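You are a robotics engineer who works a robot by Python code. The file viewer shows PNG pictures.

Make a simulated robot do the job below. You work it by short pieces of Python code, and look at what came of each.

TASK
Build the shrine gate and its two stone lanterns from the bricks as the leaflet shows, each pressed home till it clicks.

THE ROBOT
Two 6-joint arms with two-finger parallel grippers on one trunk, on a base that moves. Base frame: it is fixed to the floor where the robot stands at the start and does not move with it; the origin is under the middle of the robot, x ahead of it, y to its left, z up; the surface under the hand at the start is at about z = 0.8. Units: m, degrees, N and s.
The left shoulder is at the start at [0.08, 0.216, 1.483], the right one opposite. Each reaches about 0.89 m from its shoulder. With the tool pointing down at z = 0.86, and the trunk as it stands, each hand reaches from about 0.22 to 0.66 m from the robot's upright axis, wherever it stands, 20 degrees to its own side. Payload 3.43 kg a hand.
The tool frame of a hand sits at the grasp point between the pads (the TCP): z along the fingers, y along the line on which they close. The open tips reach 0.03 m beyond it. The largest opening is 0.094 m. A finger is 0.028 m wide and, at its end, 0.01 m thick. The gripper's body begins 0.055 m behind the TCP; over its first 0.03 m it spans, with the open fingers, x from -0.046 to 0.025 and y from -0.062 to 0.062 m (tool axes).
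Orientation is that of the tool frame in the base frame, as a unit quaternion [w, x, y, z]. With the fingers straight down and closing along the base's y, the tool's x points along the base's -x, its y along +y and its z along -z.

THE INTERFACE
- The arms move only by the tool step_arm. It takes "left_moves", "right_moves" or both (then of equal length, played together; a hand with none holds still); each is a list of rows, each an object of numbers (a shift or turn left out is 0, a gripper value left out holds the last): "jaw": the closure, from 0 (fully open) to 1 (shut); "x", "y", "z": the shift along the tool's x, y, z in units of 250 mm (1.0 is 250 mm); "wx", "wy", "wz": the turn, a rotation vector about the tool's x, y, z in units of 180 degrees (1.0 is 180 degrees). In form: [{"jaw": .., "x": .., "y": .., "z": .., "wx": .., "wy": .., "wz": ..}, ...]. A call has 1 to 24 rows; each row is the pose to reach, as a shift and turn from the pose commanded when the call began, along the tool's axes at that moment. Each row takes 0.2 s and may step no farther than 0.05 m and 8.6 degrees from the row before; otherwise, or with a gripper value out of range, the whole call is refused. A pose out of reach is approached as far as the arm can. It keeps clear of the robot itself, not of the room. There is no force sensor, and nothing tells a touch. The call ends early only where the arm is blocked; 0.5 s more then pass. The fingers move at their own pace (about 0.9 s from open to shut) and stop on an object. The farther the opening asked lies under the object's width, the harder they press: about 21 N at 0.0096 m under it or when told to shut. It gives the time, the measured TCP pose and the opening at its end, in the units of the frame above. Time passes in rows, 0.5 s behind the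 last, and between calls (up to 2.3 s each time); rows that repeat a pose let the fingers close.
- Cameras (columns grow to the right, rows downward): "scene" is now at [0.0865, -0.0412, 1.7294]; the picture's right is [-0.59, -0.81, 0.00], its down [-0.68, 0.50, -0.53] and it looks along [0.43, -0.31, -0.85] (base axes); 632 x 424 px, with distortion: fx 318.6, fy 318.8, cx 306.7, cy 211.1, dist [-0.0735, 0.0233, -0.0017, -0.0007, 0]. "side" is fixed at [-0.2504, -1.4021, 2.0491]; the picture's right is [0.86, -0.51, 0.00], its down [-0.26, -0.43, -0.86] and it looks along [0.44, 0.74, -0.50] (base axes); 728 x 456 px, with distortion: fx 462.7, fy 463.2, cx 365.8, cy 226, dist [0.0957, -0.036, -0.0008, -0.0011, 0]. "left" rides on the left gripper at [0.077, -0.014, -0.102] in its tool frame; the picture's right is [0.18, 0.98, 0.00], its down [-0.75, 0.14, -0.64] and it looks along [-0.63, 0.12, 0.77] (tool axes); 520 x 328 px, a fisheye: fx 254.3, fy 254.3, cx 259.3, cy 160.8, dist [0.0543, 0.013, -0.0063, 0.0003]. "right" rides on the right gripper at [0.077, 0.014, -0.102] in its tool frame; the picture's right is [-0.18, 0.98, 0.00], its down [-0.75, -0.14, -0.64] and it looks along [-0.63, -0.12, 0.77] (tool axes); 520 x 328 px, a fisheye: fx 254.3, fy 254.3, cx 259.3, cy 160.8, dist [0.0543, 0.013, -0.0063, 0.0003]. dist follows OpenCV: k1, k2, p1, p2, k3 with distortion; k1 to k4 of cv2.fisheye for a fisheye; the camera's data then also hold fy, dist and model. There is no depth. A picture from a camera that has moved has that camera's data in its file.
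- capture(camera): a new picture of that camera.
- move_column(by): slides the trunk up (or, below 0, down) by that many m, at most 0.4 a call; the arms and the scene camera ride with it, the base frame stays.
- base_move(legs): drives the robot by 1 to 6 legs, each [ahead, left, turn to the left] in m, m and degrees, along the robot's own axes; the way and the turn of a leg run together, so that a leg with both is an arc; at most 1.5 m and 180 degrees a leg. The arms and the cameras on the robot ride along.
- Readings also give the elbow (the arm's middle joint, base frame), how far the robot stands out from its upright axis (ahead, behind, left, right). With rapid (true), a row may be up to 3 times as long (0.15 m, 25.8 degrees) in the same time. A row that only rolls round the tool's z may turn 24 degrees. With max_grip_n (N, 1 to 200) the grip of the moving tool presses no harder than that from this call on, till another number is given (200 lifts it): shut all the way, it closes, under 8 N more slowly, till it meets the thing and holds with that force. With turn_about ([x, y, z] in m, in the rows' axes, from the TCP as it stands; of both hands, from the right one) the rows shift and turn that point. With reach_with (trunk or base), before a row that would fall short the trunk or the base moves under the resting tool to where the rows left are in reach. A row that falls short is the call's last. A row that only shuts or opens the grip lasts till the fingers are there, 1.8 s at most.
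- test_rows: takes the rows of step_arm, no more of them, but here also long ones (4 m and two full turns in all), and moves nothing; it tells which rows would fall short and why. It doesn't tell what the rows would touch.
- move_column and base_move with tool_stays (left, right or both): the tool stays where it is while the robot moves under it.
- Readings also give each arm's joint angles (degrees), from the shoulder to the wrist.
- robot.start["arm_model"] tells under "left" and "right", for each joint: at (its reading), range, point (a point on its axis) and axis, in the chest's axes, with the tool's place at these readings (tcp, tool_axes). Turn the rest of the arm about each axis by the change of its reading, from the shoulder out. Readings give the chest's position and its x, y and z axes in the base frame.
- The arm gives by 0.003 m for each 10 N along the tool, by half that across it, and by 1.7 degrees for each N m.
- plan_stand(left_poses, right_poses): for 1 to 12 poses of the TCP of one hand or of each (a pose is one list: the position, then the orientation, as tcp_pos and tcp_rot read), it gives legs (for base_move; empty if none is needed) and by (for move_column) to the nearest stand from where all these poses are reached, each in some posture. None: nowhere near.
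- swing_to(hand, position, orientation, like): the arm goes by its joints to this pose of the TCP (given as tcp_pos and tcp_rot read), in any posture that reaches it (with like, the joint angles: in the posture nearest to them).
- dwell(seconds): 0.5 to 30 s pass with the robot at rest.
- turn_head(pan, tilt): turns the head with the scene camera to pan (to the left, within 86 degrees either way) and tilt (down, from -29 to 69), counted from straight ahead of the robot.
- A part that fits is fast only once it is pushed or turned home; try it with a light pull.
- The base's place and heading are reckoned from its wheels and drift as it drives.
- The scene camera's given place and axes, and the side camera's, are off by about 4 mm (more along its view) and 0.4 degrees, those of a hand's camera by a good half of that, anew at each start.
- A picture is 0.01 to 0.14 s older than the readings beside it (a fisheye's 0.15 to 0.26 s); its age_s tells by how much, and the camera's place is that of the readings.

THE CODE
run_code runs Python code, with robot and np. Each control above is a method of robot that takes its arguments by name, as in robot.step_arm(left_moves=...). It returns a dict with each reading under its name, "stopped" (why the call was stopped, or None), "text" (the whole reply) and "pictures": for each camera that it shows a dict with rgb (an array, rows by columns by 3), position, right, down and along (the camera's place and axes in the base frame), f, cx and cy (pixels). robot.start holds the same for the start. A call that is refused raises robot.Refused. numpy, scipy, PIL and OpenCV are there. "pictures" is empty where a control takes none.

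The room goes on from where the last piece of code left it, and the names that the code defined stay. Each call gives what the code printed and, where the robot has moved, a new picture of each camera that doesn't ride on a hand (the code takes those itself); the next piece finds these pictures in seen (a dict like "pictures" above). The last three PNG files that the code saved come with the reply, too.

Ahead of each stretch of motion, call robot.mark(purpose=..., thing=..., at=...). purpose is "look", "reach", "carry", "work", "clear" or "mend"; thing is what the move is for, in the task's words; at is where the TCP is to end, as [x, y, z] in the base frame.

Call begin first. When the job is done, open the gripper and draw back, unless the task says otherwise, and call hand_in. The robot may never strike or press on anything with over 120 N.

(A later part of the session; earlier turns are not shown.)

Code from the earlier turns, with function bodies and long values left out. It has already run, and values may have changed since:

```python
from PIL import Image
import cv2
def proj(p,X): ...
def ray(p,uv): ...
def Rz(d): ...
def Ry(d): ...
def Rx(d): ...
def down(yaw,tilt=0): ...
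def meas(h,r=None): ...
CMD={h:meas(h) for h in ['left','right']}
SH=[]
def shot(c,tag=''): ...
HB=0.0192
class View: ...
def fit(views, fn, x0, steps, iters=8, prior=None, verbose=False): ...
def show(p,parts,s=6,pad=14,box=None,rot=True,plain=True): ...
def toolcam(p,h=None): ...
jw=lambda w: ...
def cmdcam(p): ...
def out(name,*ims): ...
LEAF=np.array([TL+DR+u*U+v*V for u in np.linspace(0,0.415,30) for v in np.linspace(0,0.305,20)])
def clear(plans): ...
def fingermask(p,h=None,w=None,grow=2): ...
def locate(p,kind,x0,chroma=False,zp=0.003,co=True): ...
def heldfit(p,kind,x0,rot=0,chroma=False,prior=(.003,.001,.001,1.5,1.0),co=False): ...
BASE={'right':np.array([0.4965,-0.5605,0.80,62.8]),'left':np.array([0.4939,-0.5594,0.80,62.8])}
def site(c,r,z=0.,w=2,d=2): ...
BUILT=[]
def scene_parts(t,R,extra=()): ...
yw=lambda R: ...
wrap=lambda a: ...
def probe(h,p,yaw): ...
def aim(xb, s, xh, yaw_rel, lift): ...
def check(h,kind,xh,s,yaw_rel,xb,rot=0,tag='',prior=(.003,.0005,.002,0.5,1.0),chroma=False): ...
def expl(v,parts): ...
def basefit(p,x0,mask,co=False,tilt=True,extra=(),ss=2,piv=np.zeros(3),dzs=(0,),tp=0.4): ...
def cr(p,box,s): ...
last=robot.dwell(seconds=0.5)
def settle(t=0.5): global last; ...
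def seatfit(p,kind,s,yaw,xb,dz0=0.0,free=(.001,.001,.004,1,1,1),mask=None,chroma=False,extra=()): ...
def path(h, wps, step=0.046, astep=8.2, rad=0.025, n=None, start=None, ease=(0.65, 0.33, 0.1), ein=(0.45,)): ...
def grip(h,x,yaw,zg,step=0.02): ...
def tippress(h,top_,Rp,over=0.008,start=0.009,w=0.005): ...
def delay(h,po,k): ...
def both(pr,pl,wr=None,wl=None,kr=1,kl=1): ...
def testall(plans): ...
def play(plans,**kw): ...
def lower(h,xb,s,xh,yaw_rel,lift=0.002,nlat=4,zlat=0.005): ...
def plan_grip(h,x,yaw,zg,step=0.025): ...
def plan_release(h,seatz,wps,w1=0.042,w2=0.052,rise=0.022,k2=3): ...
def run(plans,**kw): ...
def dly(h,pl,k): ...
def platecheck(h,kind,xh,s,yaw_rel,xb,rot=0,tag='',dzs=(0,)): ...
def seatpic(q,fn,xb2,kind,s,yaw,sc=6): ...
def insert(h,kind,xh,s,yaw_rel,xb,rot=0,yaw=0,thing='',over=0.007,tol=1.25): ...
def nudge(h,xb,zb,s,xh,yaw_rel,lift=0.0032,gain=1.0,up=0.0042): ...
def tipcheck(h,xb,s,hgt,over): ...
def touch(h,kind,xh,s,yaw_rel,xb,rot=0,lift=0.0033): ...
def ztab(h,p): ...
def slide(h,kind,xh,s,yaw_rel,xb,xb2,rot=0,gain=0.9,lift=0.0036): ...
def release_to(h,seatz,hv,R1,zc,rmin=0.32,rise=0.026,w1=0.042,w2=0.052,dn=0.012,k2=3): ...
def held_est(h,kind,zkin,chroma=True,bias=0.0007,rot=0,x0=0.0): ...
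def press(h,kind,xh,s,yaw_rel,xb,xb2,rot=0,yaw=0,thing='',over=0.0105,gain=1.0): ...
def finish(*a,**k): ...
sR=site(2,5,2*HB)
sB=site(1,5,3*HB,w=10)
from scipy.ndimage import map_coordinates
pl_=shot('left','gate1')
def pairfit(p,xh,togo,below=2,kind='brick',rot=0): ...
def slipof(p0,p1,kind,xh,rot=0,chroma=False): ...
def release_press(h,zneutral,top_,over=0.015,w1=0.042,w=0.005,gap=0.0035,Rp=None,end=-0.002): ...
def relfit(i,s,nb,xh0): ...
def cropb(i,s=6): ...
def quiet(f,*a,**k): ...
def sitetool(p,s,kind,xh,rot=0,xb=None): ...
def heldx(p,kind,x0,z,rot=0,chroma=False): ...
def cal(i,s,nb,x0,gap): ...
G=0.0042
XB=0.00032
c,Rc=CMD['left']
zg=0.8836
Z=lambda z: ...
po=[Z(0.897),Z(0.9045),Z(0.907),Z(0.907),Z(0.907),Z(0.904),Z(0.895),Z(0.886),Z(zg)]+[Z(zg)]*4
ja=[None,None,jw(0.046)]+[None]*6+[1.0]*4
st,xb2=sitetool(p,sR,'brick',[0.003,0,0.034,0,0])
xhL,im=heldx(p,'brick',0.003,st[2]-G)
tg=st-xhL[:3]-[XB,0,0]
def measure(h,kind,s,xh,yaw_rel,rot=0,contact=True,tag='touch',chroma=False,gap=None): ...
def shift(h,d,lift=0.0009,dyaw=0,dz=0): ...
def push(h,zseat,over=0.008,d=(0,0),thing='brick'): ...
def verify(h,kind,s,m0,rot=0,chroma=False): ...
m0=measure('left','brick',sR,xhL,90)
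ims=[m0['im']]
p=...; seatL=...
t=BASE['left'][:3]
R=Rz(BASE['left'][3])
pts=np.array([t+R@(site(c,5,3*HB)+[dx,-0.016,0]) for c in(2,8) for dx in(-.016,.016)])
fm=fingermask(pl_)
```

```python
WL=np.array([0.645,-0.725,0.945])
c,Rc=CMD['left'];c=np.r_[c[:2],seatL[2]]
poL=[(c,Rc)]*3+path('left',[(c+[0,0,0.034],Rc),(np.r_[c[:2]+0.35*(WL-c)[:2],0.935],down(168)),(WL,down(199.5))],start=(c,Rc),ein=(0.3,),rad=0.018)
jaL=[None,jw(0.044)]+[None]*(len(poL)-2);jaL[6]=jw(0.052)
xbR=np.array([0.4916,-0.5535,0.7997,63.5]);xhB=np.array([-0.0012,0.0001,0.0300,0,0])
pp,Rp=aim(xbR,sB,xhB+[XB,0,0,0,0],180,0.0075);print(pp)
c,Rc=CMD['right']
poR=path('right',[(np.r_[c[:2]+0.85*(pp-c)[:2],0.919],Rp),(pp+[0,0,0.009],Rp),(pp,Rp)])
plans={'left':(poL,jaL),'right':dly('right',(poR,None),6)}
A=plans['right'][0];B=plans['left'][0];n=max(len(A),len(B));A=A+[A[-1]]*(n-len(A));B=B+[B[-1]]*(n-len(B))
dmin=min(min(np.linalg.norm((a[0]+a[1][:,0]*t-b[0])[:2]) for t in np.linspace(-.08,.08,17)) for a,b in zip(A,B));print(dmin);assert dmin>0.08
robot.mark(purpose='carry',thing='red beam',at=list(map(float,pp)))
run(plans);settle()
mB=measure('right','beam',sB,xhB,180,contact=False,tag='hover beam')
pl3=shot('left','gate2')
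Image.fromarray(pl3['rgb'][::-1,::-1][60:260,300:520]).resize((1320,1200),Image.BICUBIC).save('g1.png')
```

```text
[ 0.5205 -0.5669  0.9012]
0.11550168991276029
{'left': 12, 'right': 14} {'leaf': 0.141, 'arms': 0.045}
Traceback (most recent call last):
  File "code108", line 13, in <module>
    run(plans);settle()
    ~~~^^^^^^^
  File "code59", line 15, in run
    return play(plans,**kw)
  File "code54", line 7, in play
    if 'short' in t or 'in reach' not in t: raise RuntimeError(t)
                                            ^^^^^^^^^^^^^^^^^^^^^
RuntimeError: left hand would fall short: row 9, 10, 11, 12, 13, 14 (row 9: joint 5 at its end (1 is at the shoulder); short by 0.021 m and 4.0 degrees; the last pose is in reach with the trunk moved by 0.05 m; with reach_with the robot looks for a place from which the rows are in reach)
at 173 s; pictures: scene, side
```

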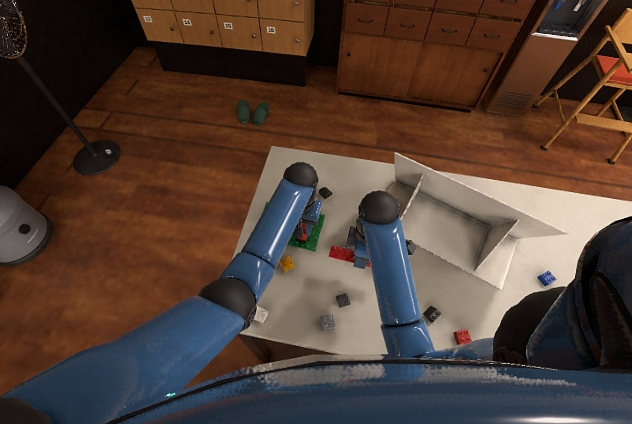

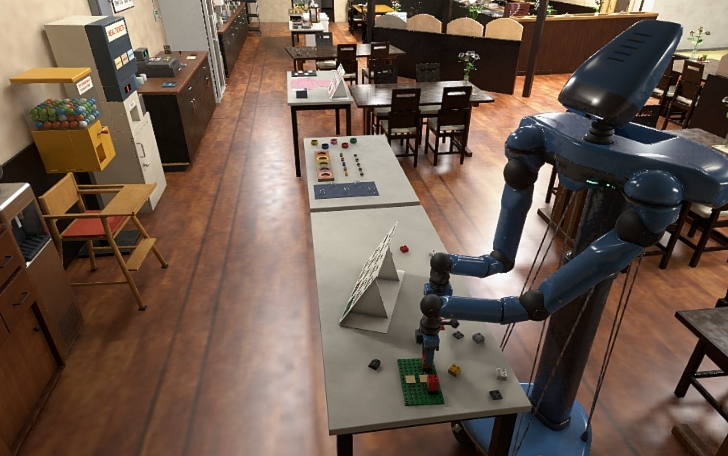

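```python
WL=np.array([0.632,-0.738,0.917])
c,Rc=CMD['left'];c=np.r_[c[:2],seatL[2]]
poL=[(c,Rc)]*3+path('left',[(c+[0,0,0.034],Rc),(np.r_[c[:2]+0.35*(WL-c)[:2],0.917],down(167)),(WL,down(196))],start=(c,Rc),ein=(0.3,),rad=0.018)
jaL=[None,jw(0.044)]+[None]*(len(poL)-2);jaL[6]=jw(0.052)
plans={'left':(poL,jaL),'right':dly('right',(poR,None),6)}
A=plans['right'][0];B=plans['left'][0];n=max(len(A),len(B));A=A+[A[-1]]*(n-len(A));B=B+[B[-1]]*(n-len(B))
dmin=min(min(np.linalg.norm((a[0]+a[1][:,0]*t-b[0])[:2]) for t in np.linspace(-.08,.08,17)) for a,b in zip(A,B));print(dmin);assert dmin>0.08
robot.mark(purpose='carry',thing='red beam',at=list(map(float,pp)))
run(plans);settle()
mB=measure('right','beam',sB,xhB,180,contact=False,tag='hover beam')
pl3=shot('left','gate2')
Image.fromarray(pl3['rgb'][::-1,::-1][60:260,300:520]).resize((1320,1200),Image.BICUBIC).save('g1.png')
```

```text
0.11550168991276029
{'left': 12, 'right': 14} {'leaf': 0.141, 'arms': 0.044}
left tcp [ 0.6316 -0.7388  0.9171] err mm [-0.4 -0.8  0.1] deg [-0.41 -0.4   0.1 ] w 0.0517 j [-13.8, 3.7, 0.0, 108.4, -0.2, -112.6, 30.8] chest 1.3947 t 176.7
right tcp [ 0.5209 -0.5693  0.9033] err mm [ 0.4 -2.4  2.1] deg [-0.06  0.1   0.  ] w 0.031 j [-20.6, 24.6, 0.0, 77.1, 0.1, -101.6, -43.8] chest 1.3947 t 176.7
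hover beam site [-0.44  0.39 37.74] held [-1.22  0.19 30.  ] held yaw -0.01 TO GO [0.47 0.2  7.74] yaw 0.11 tilt [-0.3  -0.15]
at 177 s; pictures: scene, side, g1.png
```

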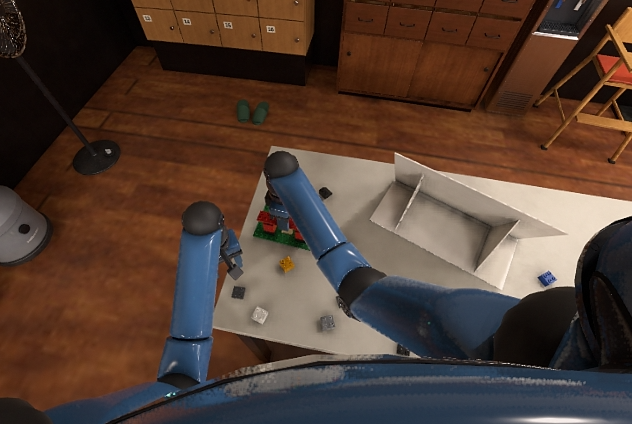

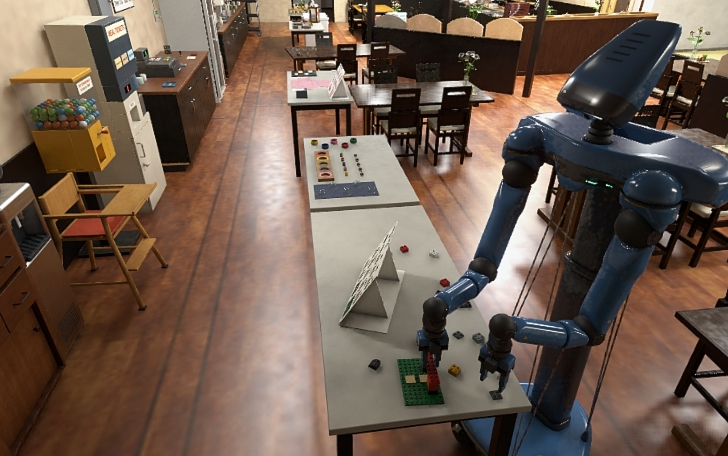

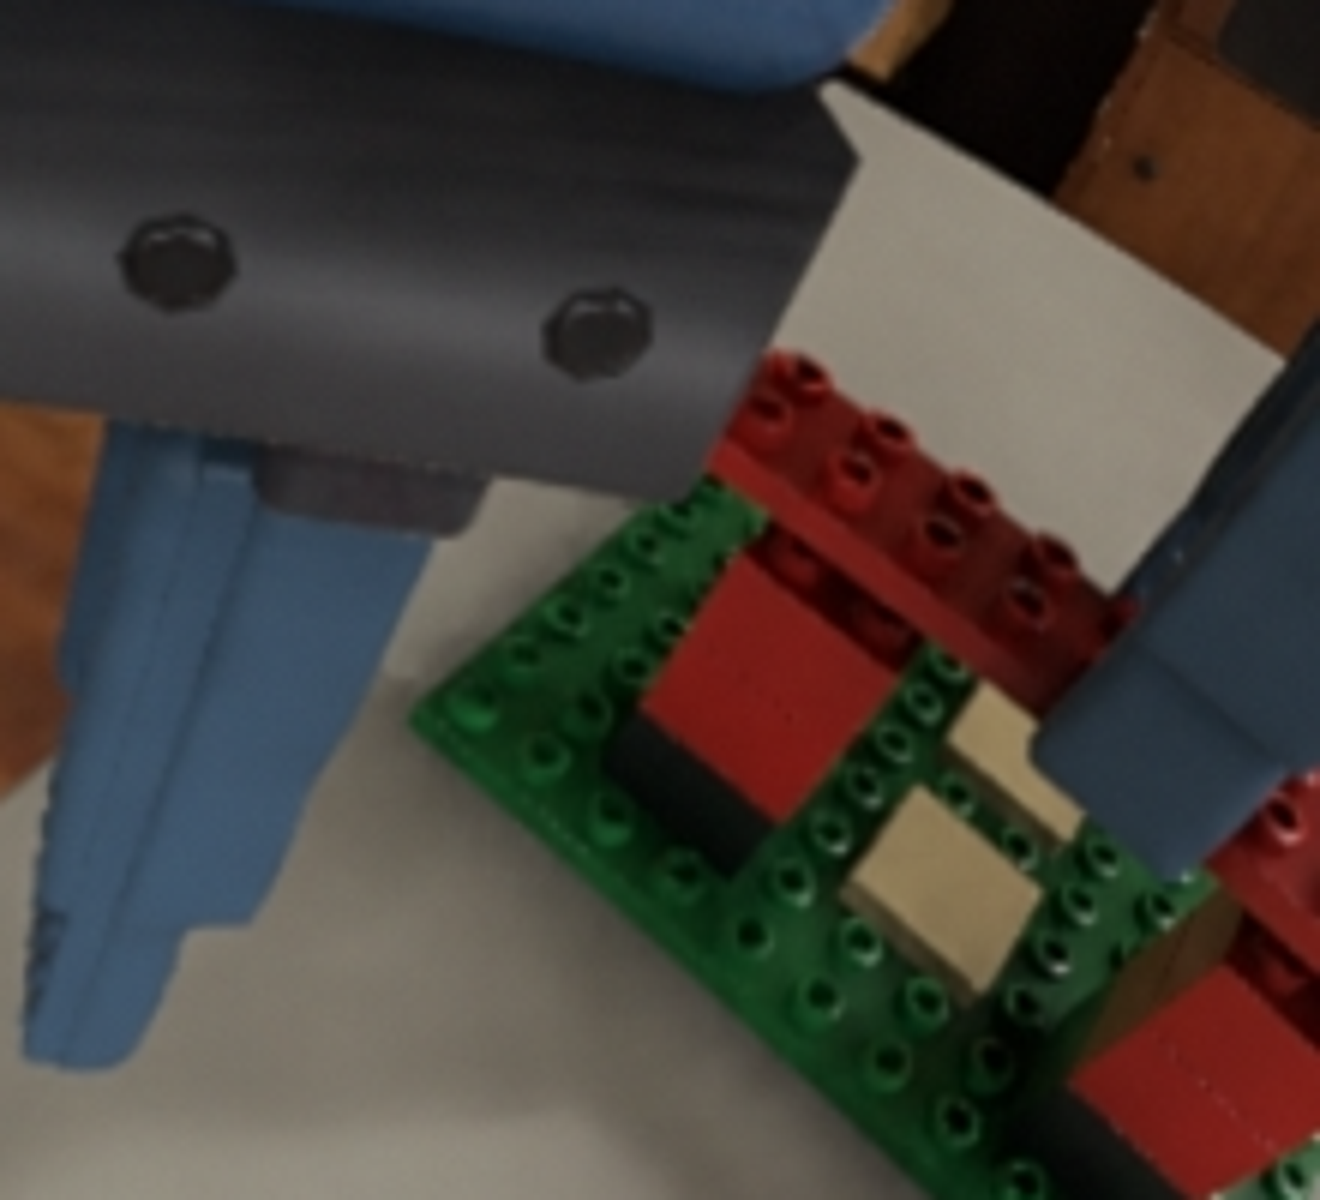

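```python
def setdown(h,m,gain=0.7,gap=0.0033,dyaw=None):
    c,Rc=CMD[h];w=Rc@np.r_[m['tg'][:2]*gain,0];dy=m['dy'] if dyaw is None else dyaw;dz=m['tg'][2]-gap
    n=int(np.clip(np.ceil(np.linalg.norm(w)/0.0005)+1,2,6));ts=(1-np.cos(np.pi*np.arange(1,n+1)/n))/2
    dz1=max(0,m['tg'][2]-0.0056)
    po=[(c+w*t-[0,0,dz1*(i+1)/n],Rz(dy*t)@Rc) for i,t in enumerate(ts)]
    po+=[(c+w-[0,0,(dz1+dz)/2],Rz(dy)@Rc),(c+w-[0,0,dz],Rz(dy)@Rc)]
    play({h:(po,None)});return c[2]-m['tg'][2]
zseatB=setdown('right',mB)
mB1=measure('right','beam',sB,xhB,180,contact=False,tag='touch beam')
pl3=shot('left','gate3')
Image.fromarray(pl3['rgb'][::-1,::-1][100:270,360:520]).resize((1120,1190),Image.BICUBIC).save('g1.png')
```

```text
right tcp [ 0.5207 -0.5704  0.8976] err mm [-0.1 -3.7  0.8] deg [-0.06  0.1  -0.26] w 0.031 j [-20.7, 24.4, 0.0, 76.4, 0.1, -100.8, -43.6] chest 1.3947 t 178.3
touch beam site [-0.1  -0.44 33.37] held [-1.24  0.2  30.  ] held yaw 0.01 TO GO [ 0.82 -0.64  3.37] yaw 0.13 tilt [-0.39 -0.3 ]
at 178 s; pictures: scene, side, g1.png
```

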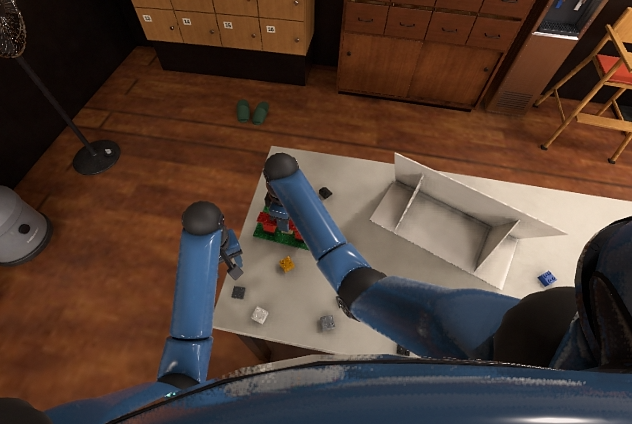

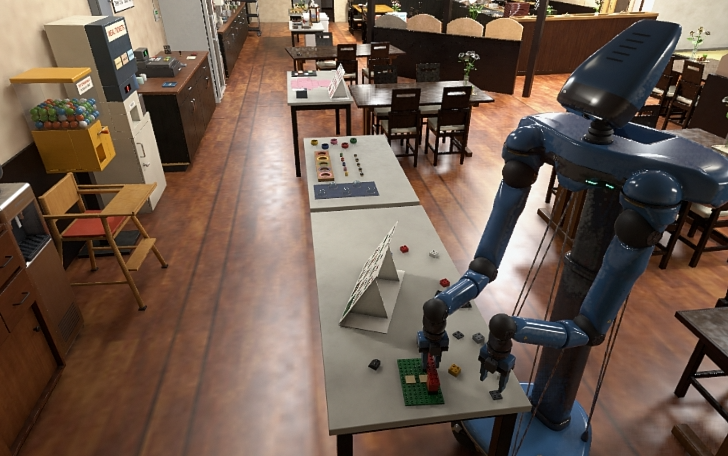

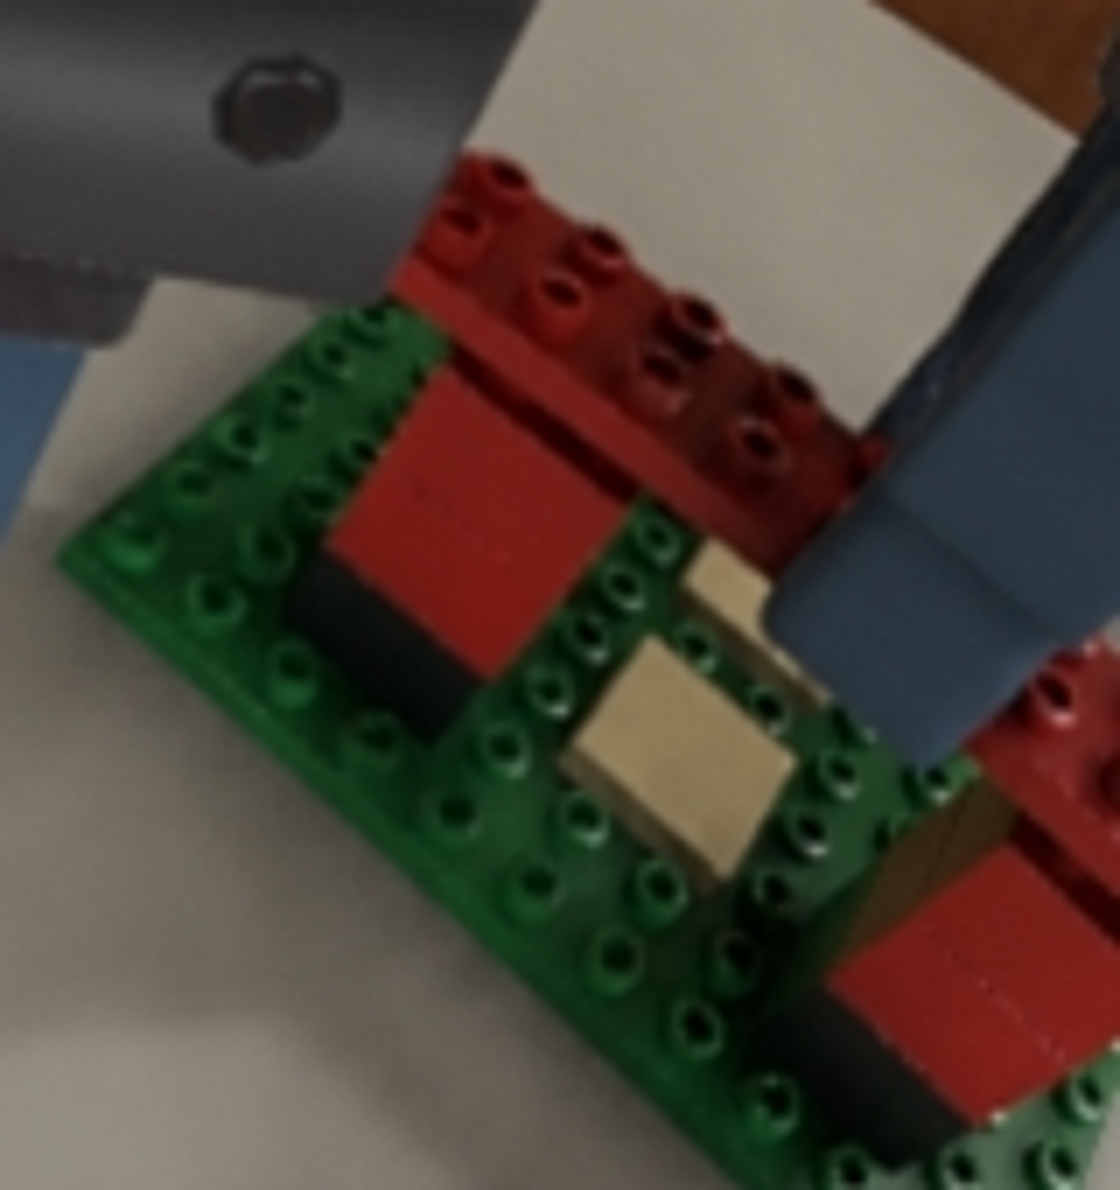

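```python
def othermask(p,h):
    # hides the other hand's fingers and body in picture p
    q=cmdcam(p);c,R=meas(h);w=last[h+'_grip_width']+0.002;m=np.zeros(p['rgb'].shape[:2],np.uint8)
    prof=[(0.032,0.016,0.011),(0.02,0.018,0.014),(0.004,0.018,0.02),(-0.03,0.019,0.025),(-0.055,0.02,0.033)]
    boxes=[np.array([[sx*hx,s*(w/2+dy),z] for z,hx,th in(a,b) for sx in(-1,0,1) for dy in(-0.002,th)]) for s in(-1,1) for a,b in zip(prof[:-1],prof[1:])]
    boxes.append(np.array([[x,y,z] for x in(-.05,0,.03) for y in(-.066,0,.066) for z in(-.053,-.09,-.13)]))
    for b in boxes: cv2.fillConvexPoly(m,cv2.convexHull(proj(q,b@R.T+c).round().astype(np.int32)),1)
    return cv2.dilate(m,np.ones((5,5),np.uint8))==0
def sidefit(p,kind,s,yaw,other,dz0,free=(.003,.003,.0005,.5,.1,.1),sc=5):
    m=fingermask(p)
    if other: m&=othermask(p,other)
    q=cmdcam(p);xb=BASE[p['cam']].copy()
    def fn(x,i=0):
        R0=Rz(x[3]);R=Rx(x[4])@Ry(x[5])@R0;t=np.array(x[:3])+R0@s-R@s
        return scene_parts(t,R)+[(kind,t+R@(s+np.array(x[6:9])),R@Rx(x[10])@Ry(x[11])@Rz(yaw+x[9]))]
    xb2,_,_=quiet(basefit,p,xb,m,co=True,piv=s,extra=[(kind,s+[0,0,dz0],yaw)])
    x0=np.r_[xb2,0,0,dz0,0,0,0];st=[3e-4]*3+[.2]*3+[3e-4]*3+[.2]*3
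    x,sd_,ex=fit([View(q,fn(x0),ss=3,mask=m,pad=6)],fn,x0,st,iters=8,prior=[.01,.01,.004,2,.4,.4]+list(free))
    print('side view: plate',np.round(x[:6],4),'part off its seat (plate axes) mm',np.round(x[6:9]*1000,2),'deg',np.round(x[9:],2),'sd',np.round(sd_[6:9]*1000,2),ex)
    return x,show(q,fn(x),sc,plain=False)
x,im=sidefit(pl3,'beam',sB,0,'right',0.0036);out('g1.png',im)
x,im=sidefit(SH[-3],'beam',sB,0,'right',0.0077)
mB1=measure('right','beam',sB,xhB,180,contact=False,tag='touch beam')
```

```text
side view: plate [ 0.4921 -0.5556  0.8038 63.3459  0.3113  0.1179] part off its seat (plate axes) mm [-0.11  2.39  3.4 ] deg [ 0.44  0.02 -0.03] sd [0.12 0.3  0.2 ] [0.506]
side view: plate [ 0.4923 -0.5556  0.8041 63.3741  0.187   0.0844] part off its seat (plate axes) mm [-0.13  1.75  7.9 ] deg [ 0.38 -0.02 -0.05] sd [0.12 0.31 0.2 ] [0.513]
touch beam site [-0.11 -0.44 33.35] held [-1.24  0.21 30.  ] held yaw 0.01 TO GO [ 0.8  -0.65  3.35] yaw 0.13 tilt [-0.39 -0.31]
at 178 s; pictures: g1.png
```

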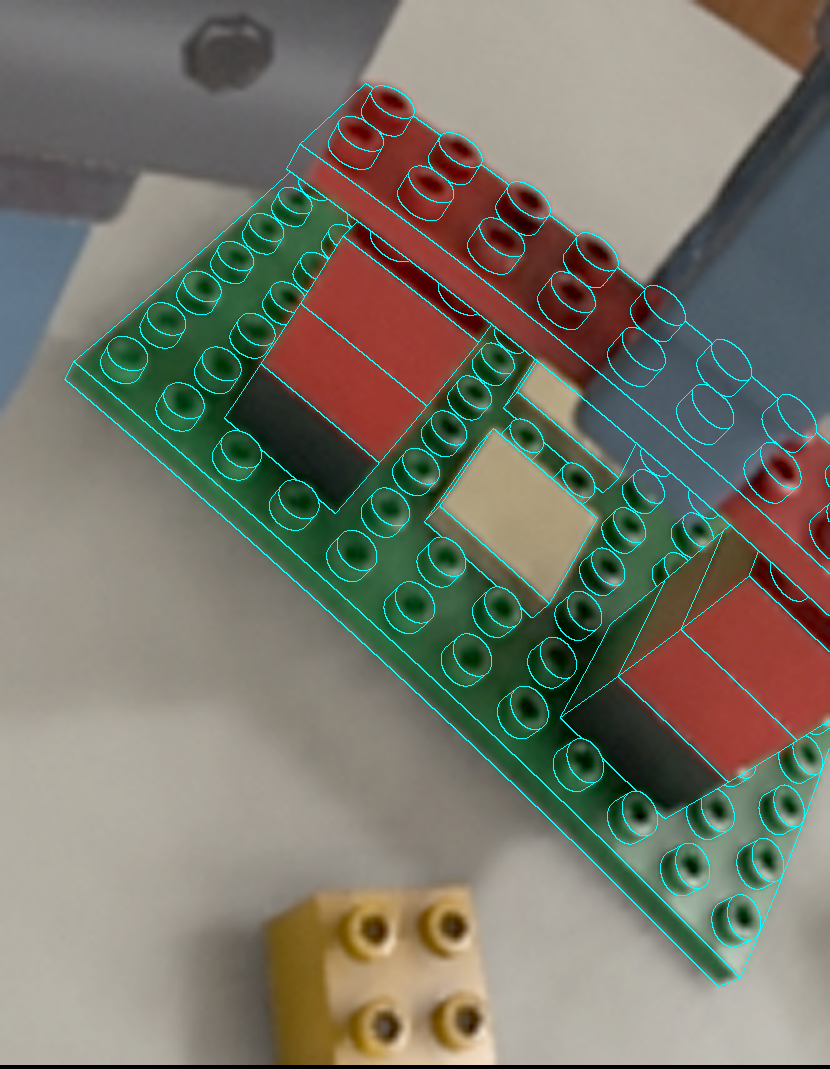

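```python
p=mB1['p'];qt=toolcam(p)
def strip(p,ys,xs,z):
    X,Y=np.meshgrid(xs,ys);uv=proj(toolcam(p),np.c_[X.ravel(),Y.ravel(),np.full(X.size,z)])
    return np.stack([map_coordinates(p['rgb'][...,i].astype(float),[uv[:,1],uv[:,0]],order=3,mode='nearest') for i in range(3)],1).reshape(X.shape+(3,))
ims=[]
for pp_ in(mB1['p'],mB['p'],SH[80]):
    a=strip(pp_,np.arange(0.022,-0.022,-0.0001),np.arange(0.015,0.072,0.00005),0.0236)
    a=np.clip(255*(np.clip(a,0,255)/255)**0.65,0,255).astype(np.uint8).copy()
    for X in(0.0319,0.0637): cv2.line(a,(int((X-0.015)/0.00005),0),(int((X-0.015)/0.00005),25),(255,255,0),1)
    ims.append(a)
Image.fromarray(np.vstack(ims)).save('g1.png')
```

```text
at 178 s; pictures: g1.png
```

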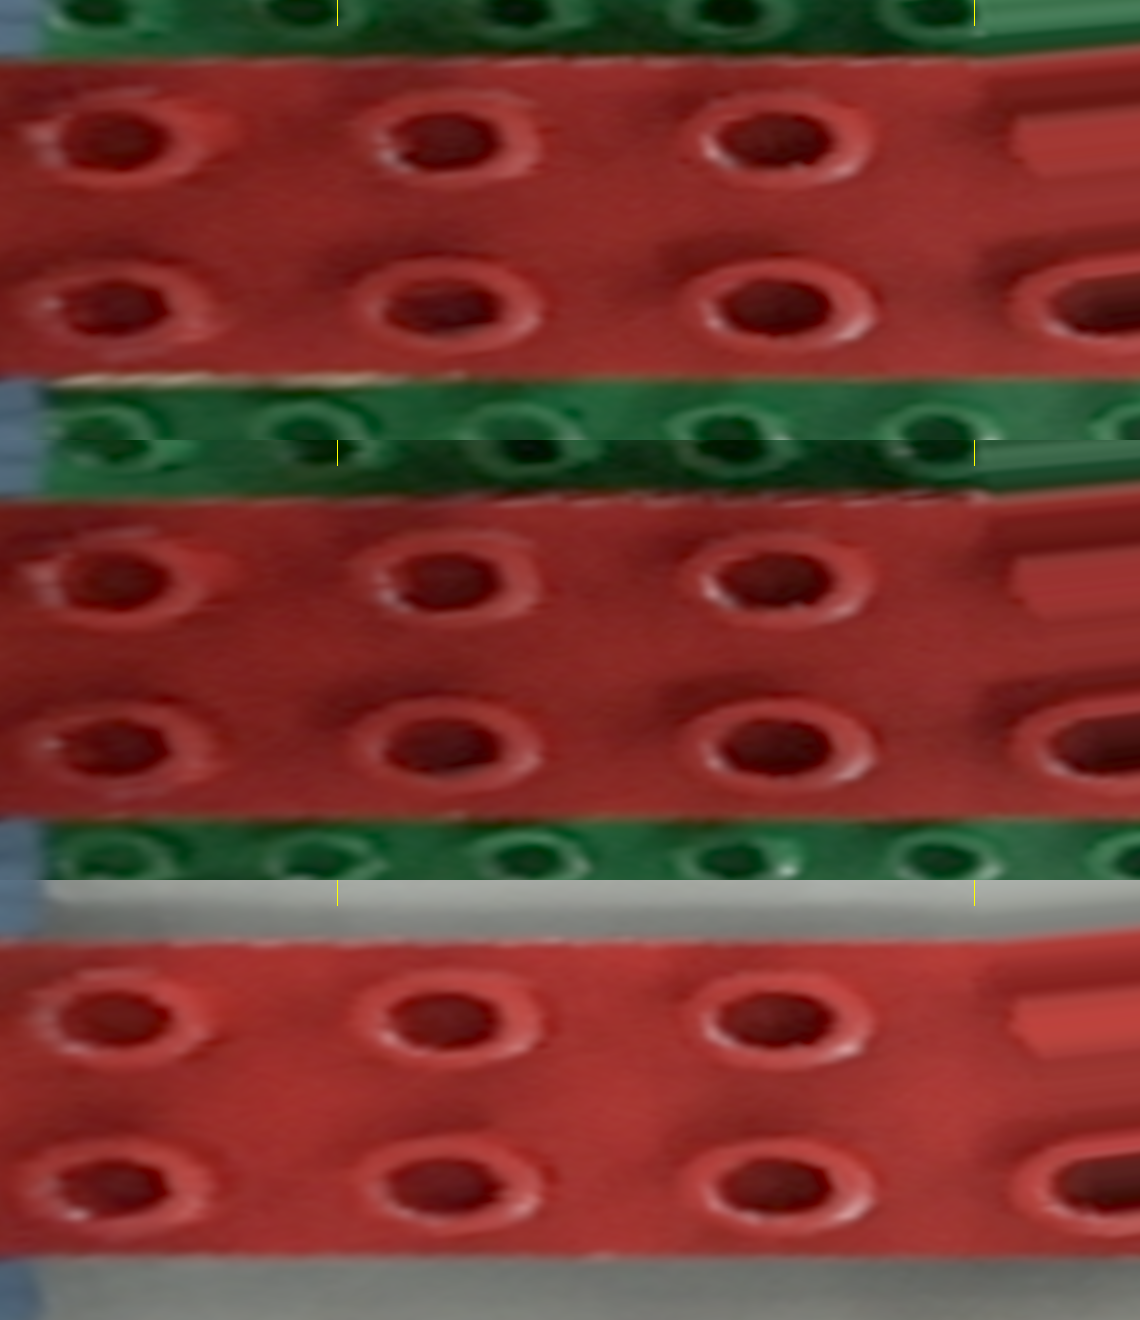

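```python
zseatB=CMD['right'][0][2]-0.0036
seatB=push('right',zseatB,0.008,d=(0.0003,-0.0003),thing='red beam')
p,xb3,fn,dn=verify('right','beam',sB,mB1)
pl3=shot('left','gate4')
Image.fromarray(pl3['rgb'][::-1,::-1][100:270,360:520]).resize((1120,1190),Image.BICUBIC).save('g1.png')
x,im=sidefit(pl3,'beam',sB,0,'right',0.002,free=(.003,.0002,.004,.5,.1,2))
```

```text
right tcp [ 0.5215 -0.5692  0.8972] err mm [ 0.8 -2.9 12. ] deg [-0.24  0.39 -0.01] w 0.031 j [-20.5, 24.6, 0.0, 75.5, 0.1, -99.9, -44.0] chest 1.3948 t 180.0
hand down by picture 1.7, by reading 0.4; slip -0.0 (depth fit 0.0) mm; sideways [-0.4   0.64]
side view: plate [ 0.4896 -0.5555  0.8026 63.555   0.2515 -0.0777] part off its seat (plate axes) mm [0.01 0.07 2.44] deg [ 0.03 -0.02 -0.07] sd [0.12 0.17 0.14] [0.509]
at 180 s; pictures: scene, side, g1.png
```

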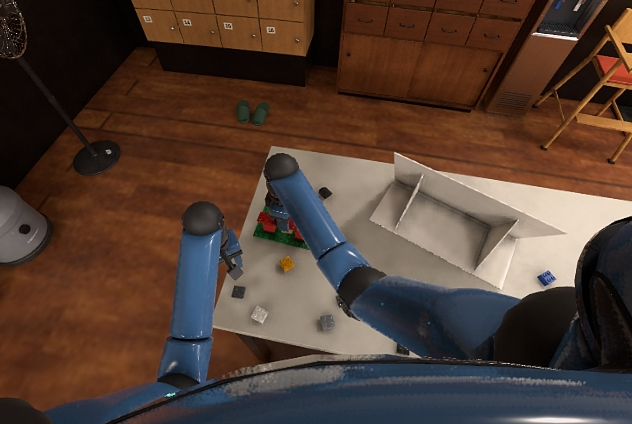

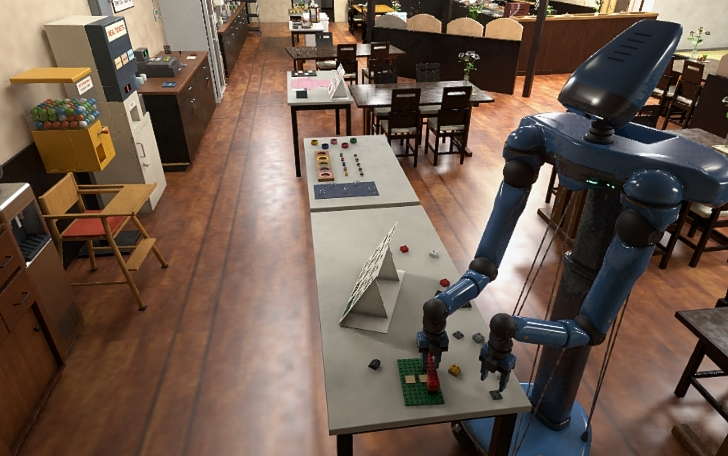

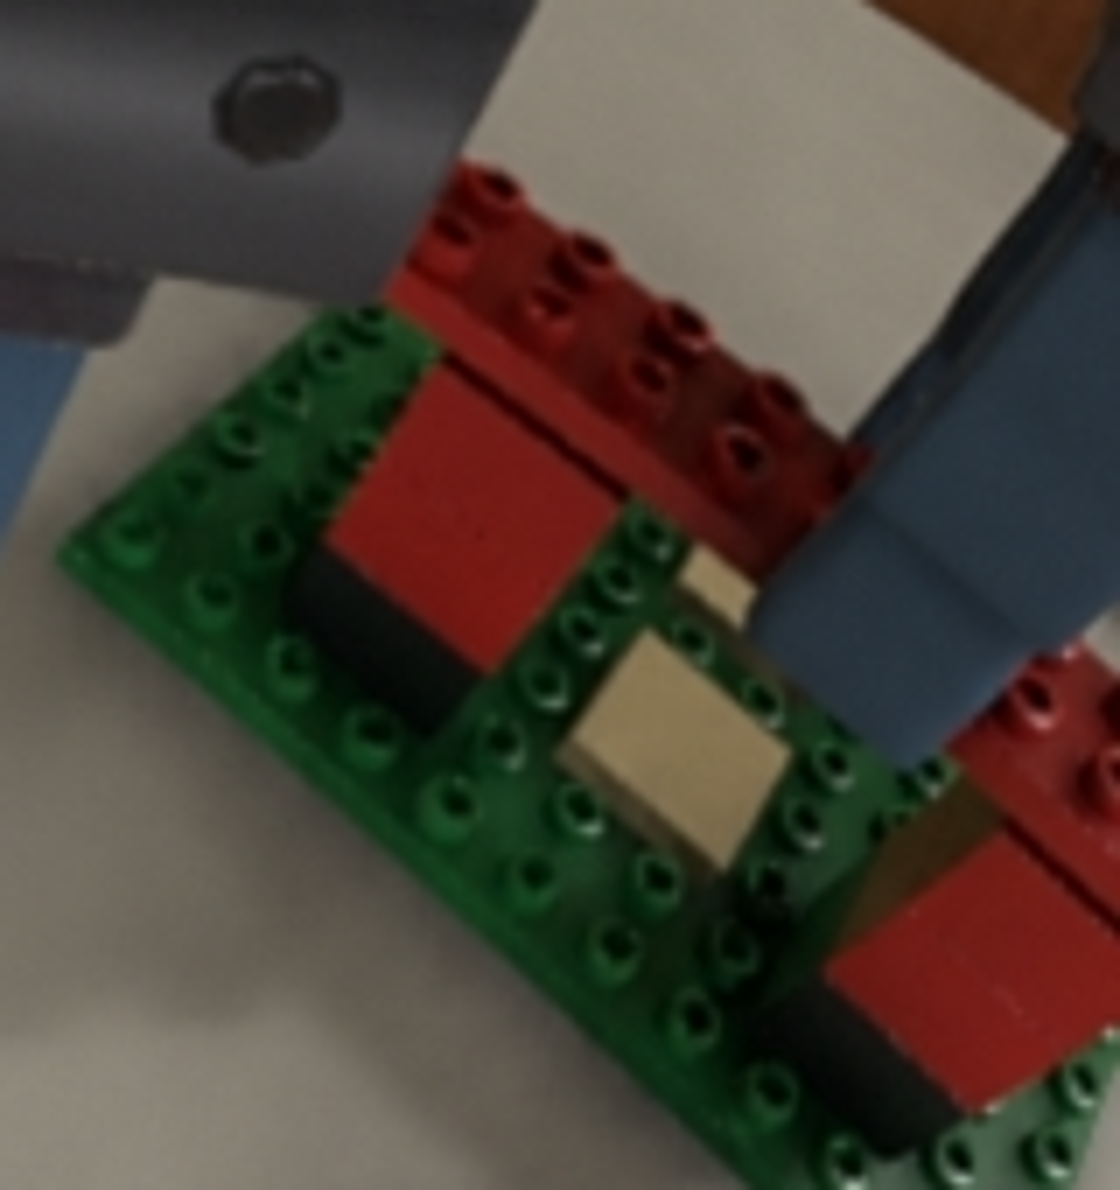

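```python
c,Rc=CMD['right']
play({'right':([(seatB+[0,0,dz],Rc) for dz in(-0.011,-0.014,-0.0158,-0.016,-0.016)],None)})
p,xb3,fn,dn=verify('right','beam',sB,mB1)
pl3=shot('left','gate5')
Image.fromarray(pl3['rgb'][::-1,::-1][100:270,360:520]).resize((1120,1190),Image.BICUBIC).save('g1.png')
x,im=sidefit(pl3,'beam',sB,0,'right',0.001,free=(.003,.0002,.004,.5,.1,2))
```

```text
right tcp [ 0.5206 -0.5706  0.891 ] err mm [-0.1 -4.3 13.8] deg [-0.14  0.45 -0.26] w 0.031 j [-20.6, 24.6, 0.0, 74.7, 0.0, -98.9, -43.8] chest 1.3947 t 181.1
hand down by picture 7.1, by reading 6.6; slip 1.8 (depth fit 2.5) mm; sideways [0.12 0.51]
side view: plate [ 0.4889 -0.5557  0.8016 63.4266  0.6258  0.141 ] part off its seat (plate axes) mm [ 0.08 -0.1   0.25] deg [ 0.25 -0.04  0.28] sd [0.12 0.17 0.15] [0.474]
at 181 s; pictures: scene, side, g1.png
```

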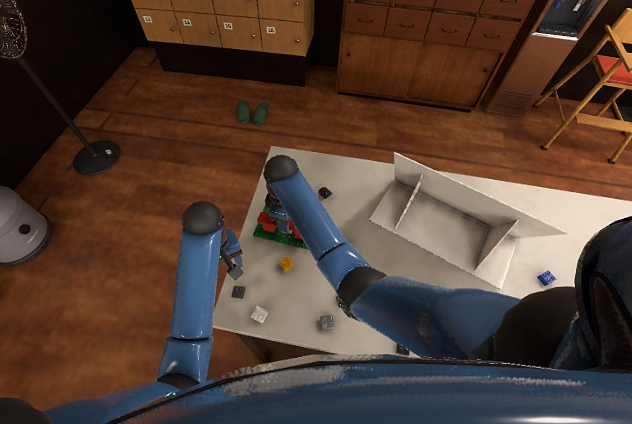

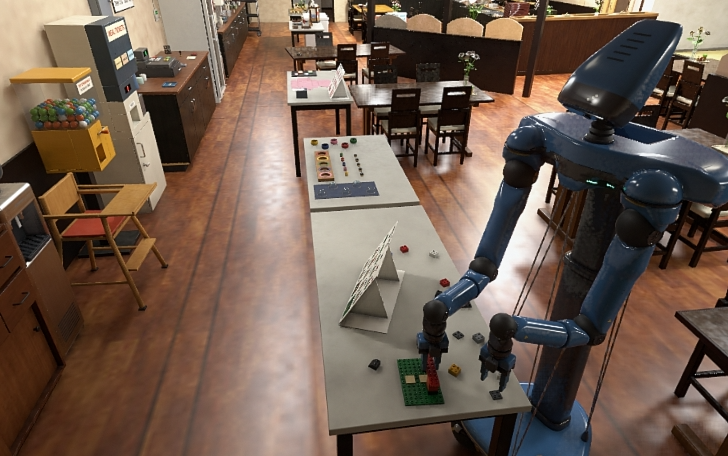

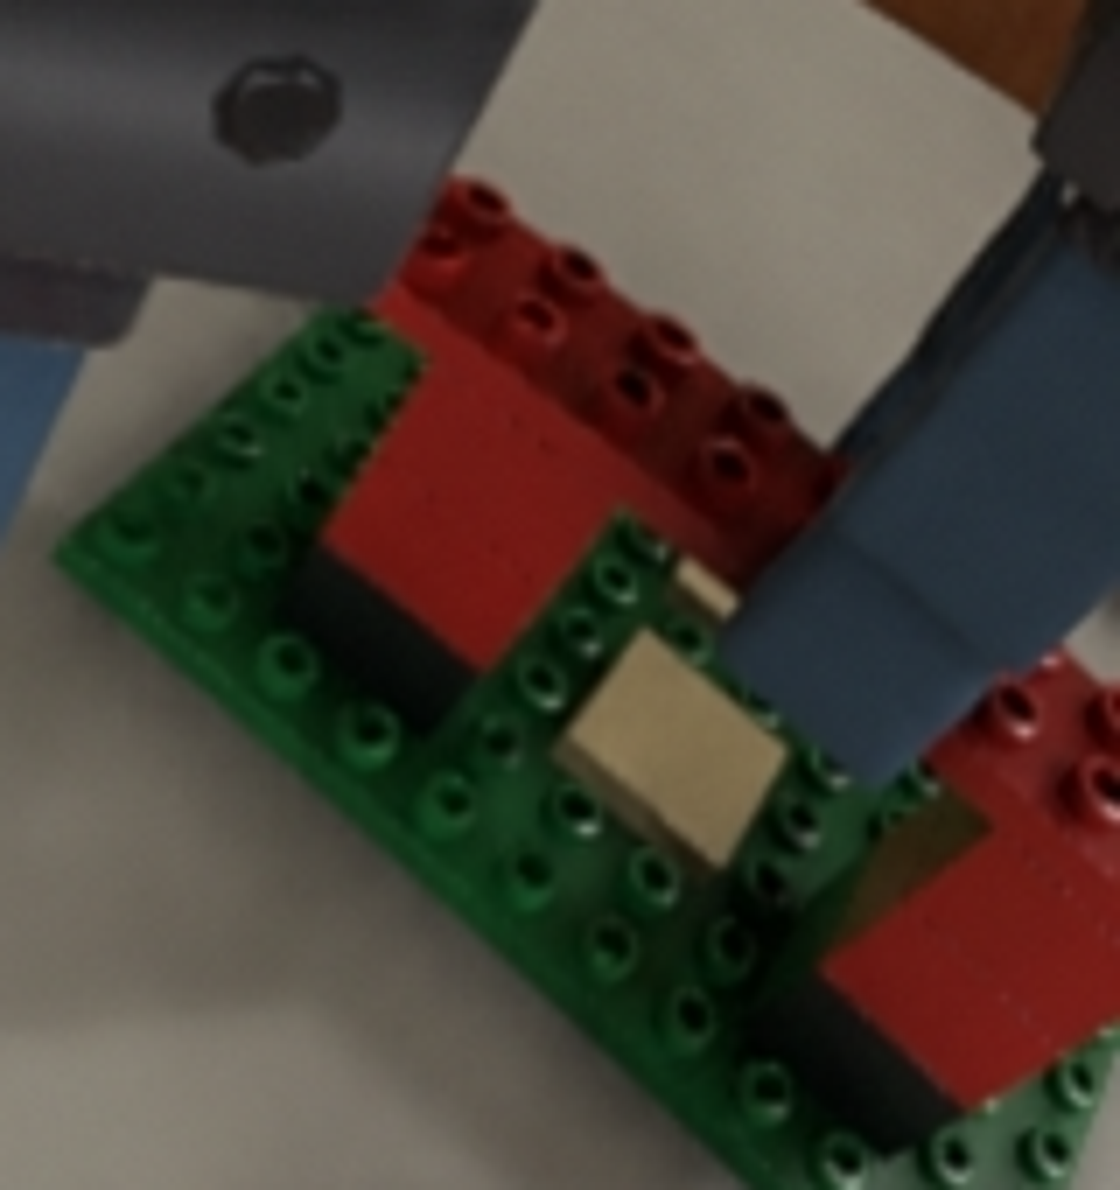

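```python
BUILT.append(('beam',sB,0))
hvE=np.array([0.908,0.132,0.7987+0.066])
plR=release_to('right',seatB[2]-0.001,hvE,down(175),0.905,0.34,rise=0.022)
hvY=np.array([0.6205,-0.5865,0.8003+0.066])
poL=path('left',[(hvY+[0.003,-0.02,0.025],down(199.5)),(hvY,down(199.5))])
plans={'right':plR,'left':dly('left',(poL,None),10)}
print({h:len(v[0]) for h,v in plans.items()},clear({h:v[0] for h,v in plans.items()}),testall(plans))
```

```text
{'right': 24, 'left': 17} {'leaf': 0.009, 'arms': 0.046} every row is in reach
at 181 s; pictures: scene, side
```

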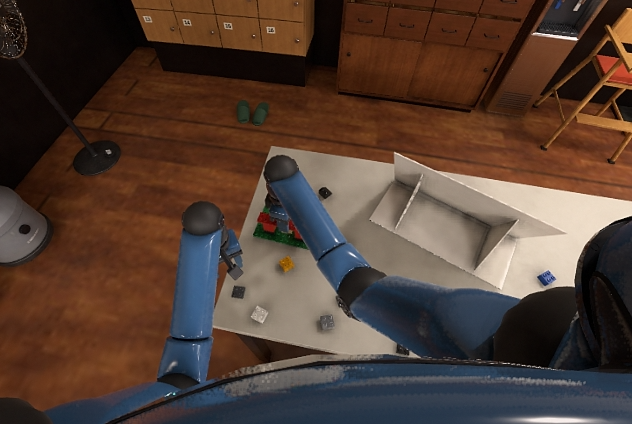

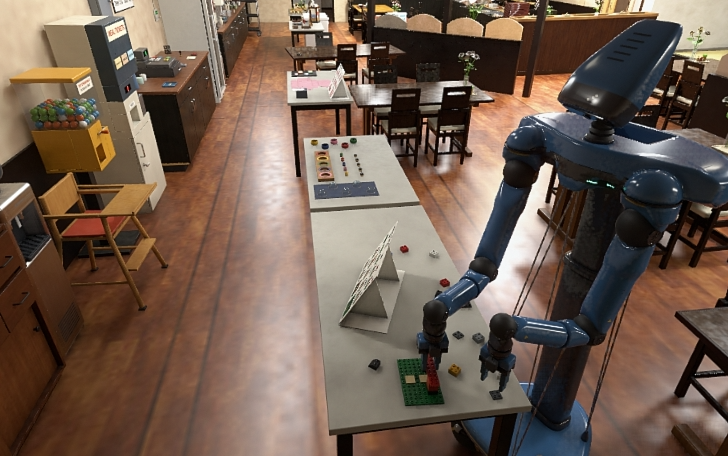

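```python
sc=seen['scene']
for uv in[(500,290),(371,218),(514,238),(392,180),(546,279),(462,338),(433,315)]:
    dr=ray(sc,np.array([uv],float))[0];o=np.array(sc['position']);print(uv,np.round(o+dr*(0.803-o[2])/dr[2],3))
print(LEAF.shape,LEAF[[0,-1]],LEAF[:,2].min())
c,Rc=CMD['right'];c=np.r_[c[:2],seatB[2]-0.001]
wps=[(c+[0,0,0.024],Rc),(np.array([0.60,-0.43,0.912]),down(233)),(np.array([0.70,-0.25,0.90]),down(216)),(np.array([0.80,-0.125,0.895]),down(202)),(np.array([0.895,-0.03,0.89]),down(188)),(hvE+[0.003,-0.03,0.014],down(176)),(hvE,down(175))]
poR=[(c,Rc)]*3+path('right',wps,start=(c,Rc),ein=(0.3,),step=0.049,rad=0.04)
jaR=[None,jw(0.044)]+[None]*(len(poR)-2);jaR[8]=jw(0.052)
plans={'right':(poR,jaR),'left':dly('left',(poL,None),10)}
print({h:len(v[0]) for h,v in plans.items()},clear({h:v[0] for h,v in plans.items()}),testall(plans))
print(np.round([p_[0] for p_ in poR],3).tolist())
```

```text
(500, 290) [ 0.814 -0.027  0.803]
(371, 218) [ 0.519 -0.312  0.803]
(514, 238) [0.674 0.098 0.803]
(392, 180) [ 0.391 -0.199  0.803]
(546, 279) [0.813 0.122 0.803]
(462, 338) [ 0.908 -0.188  0.803]
(433, 315) [ 0.837 -0.239  0.803]
(600, 3) [[ 0.7905  0.02    1.0595]
 [ 0.3923 -0.1723  0.7954]] 0.7954013297845333
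{'right': 23, 'left': 17} {'leaf': 0.06, 'arms': 0.045} every row is in reach
[[0.521, -0.566, 0.892], [0.521, -0.566, 0.892], [0.521, -0.566, 0.892], [0.522, -0.564, 0.906], [0.545, -0.525, 0.915], [0.569, -0.483, 0.914], [0.593, -0.441, 0.912], [0.617, -0.4, 0.91], [0.64, -0.358, 0.907], [0.664, -0.315, 0.904], [0.687, -0.273, 0.902], [0.713, -0.233, 0.899], [0.743, -0.196, 0.898], [0.773, -0.158, 0.896], [0.804, -0.121, 0.895], [0.838, -0.087, 0.893], [0.872, -0.053, 0.891], [0.897, -0.012, 0.888], [0.903, 0.035, 0.884], [0.909, 0.083, 0.88], [0.91, 0.113, 0.873], [0.908, 0.128, 0.867], [0.908, 0.132, 0.865]]
at 181 s; pictures: scene, side
```

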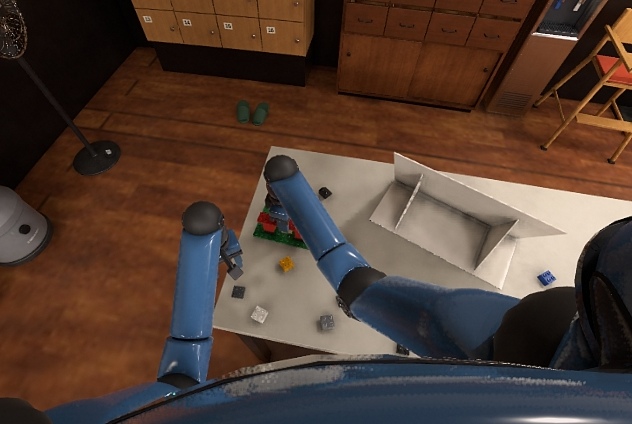

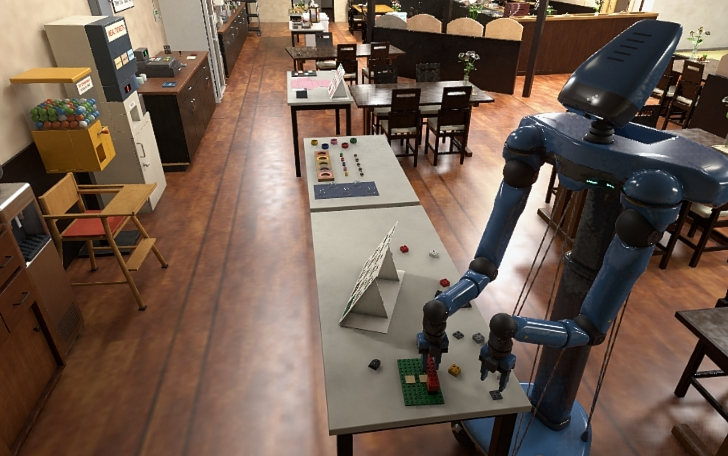

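```python
robot.mark(purpose='reach',thing='red brick and yellow brick',at=list(map(float,hvE)))
run(plans);settle()
pE=shot('right','hover redE');pY=shot('left','hover yellow')
ZT=0.798;xE,imE=locate(pE,'brick',[0.908,0.132,85],chroma=True)
ZT=0.8000;xY,imY=locate(pY,'brick',[0.6205,-0.5865,19.7],chroma=True)
out('g1.png',imE,imY)
Image.fromarray(np.vstack([pY['rgb'][::-1,::-1],pE['rgb'][::-1,::-1]])).resize((1300,1640),Image.LANCZOS).save('g2.png')
```

```text
{'right': 23, 'left': 17} {'leaf': 0.06, 'arms': 0.045}
right tcp [0.9122 0.1285 0.8661] err mm [ 4.2 -3.5  1.4] deg [-0.22  0.12  0.19] w 0.0519 j [80.1, 31.1, 0.0, 59.8, 0.1, -91.0, -76.3] chest 1.3963 t 186.3
left tcp [ 0.6182 -0.5838  0.8683] err mm [-2.3  2.7  2. ] deg [-0.3  -0.28  0.08] w 0.0517 j [-32.8, 14.4, 0.0, 85.9, 0.0, -100.7, 53.4] chest 1.3963 t 186.3
located [ 0.9064  0.1339  0.7984 84.481 ] fit [0.787] coarse [ 0.9063  0.1338  0.7983 84.7371]
located [ 0.6206 -0.5885  0.7978 19.1053] fit [0.808] coarse [ 0.6206 -0.5884  0.7982 19.2244]
at 187 s; pictures: scene, side, g1.png, g2.png
```

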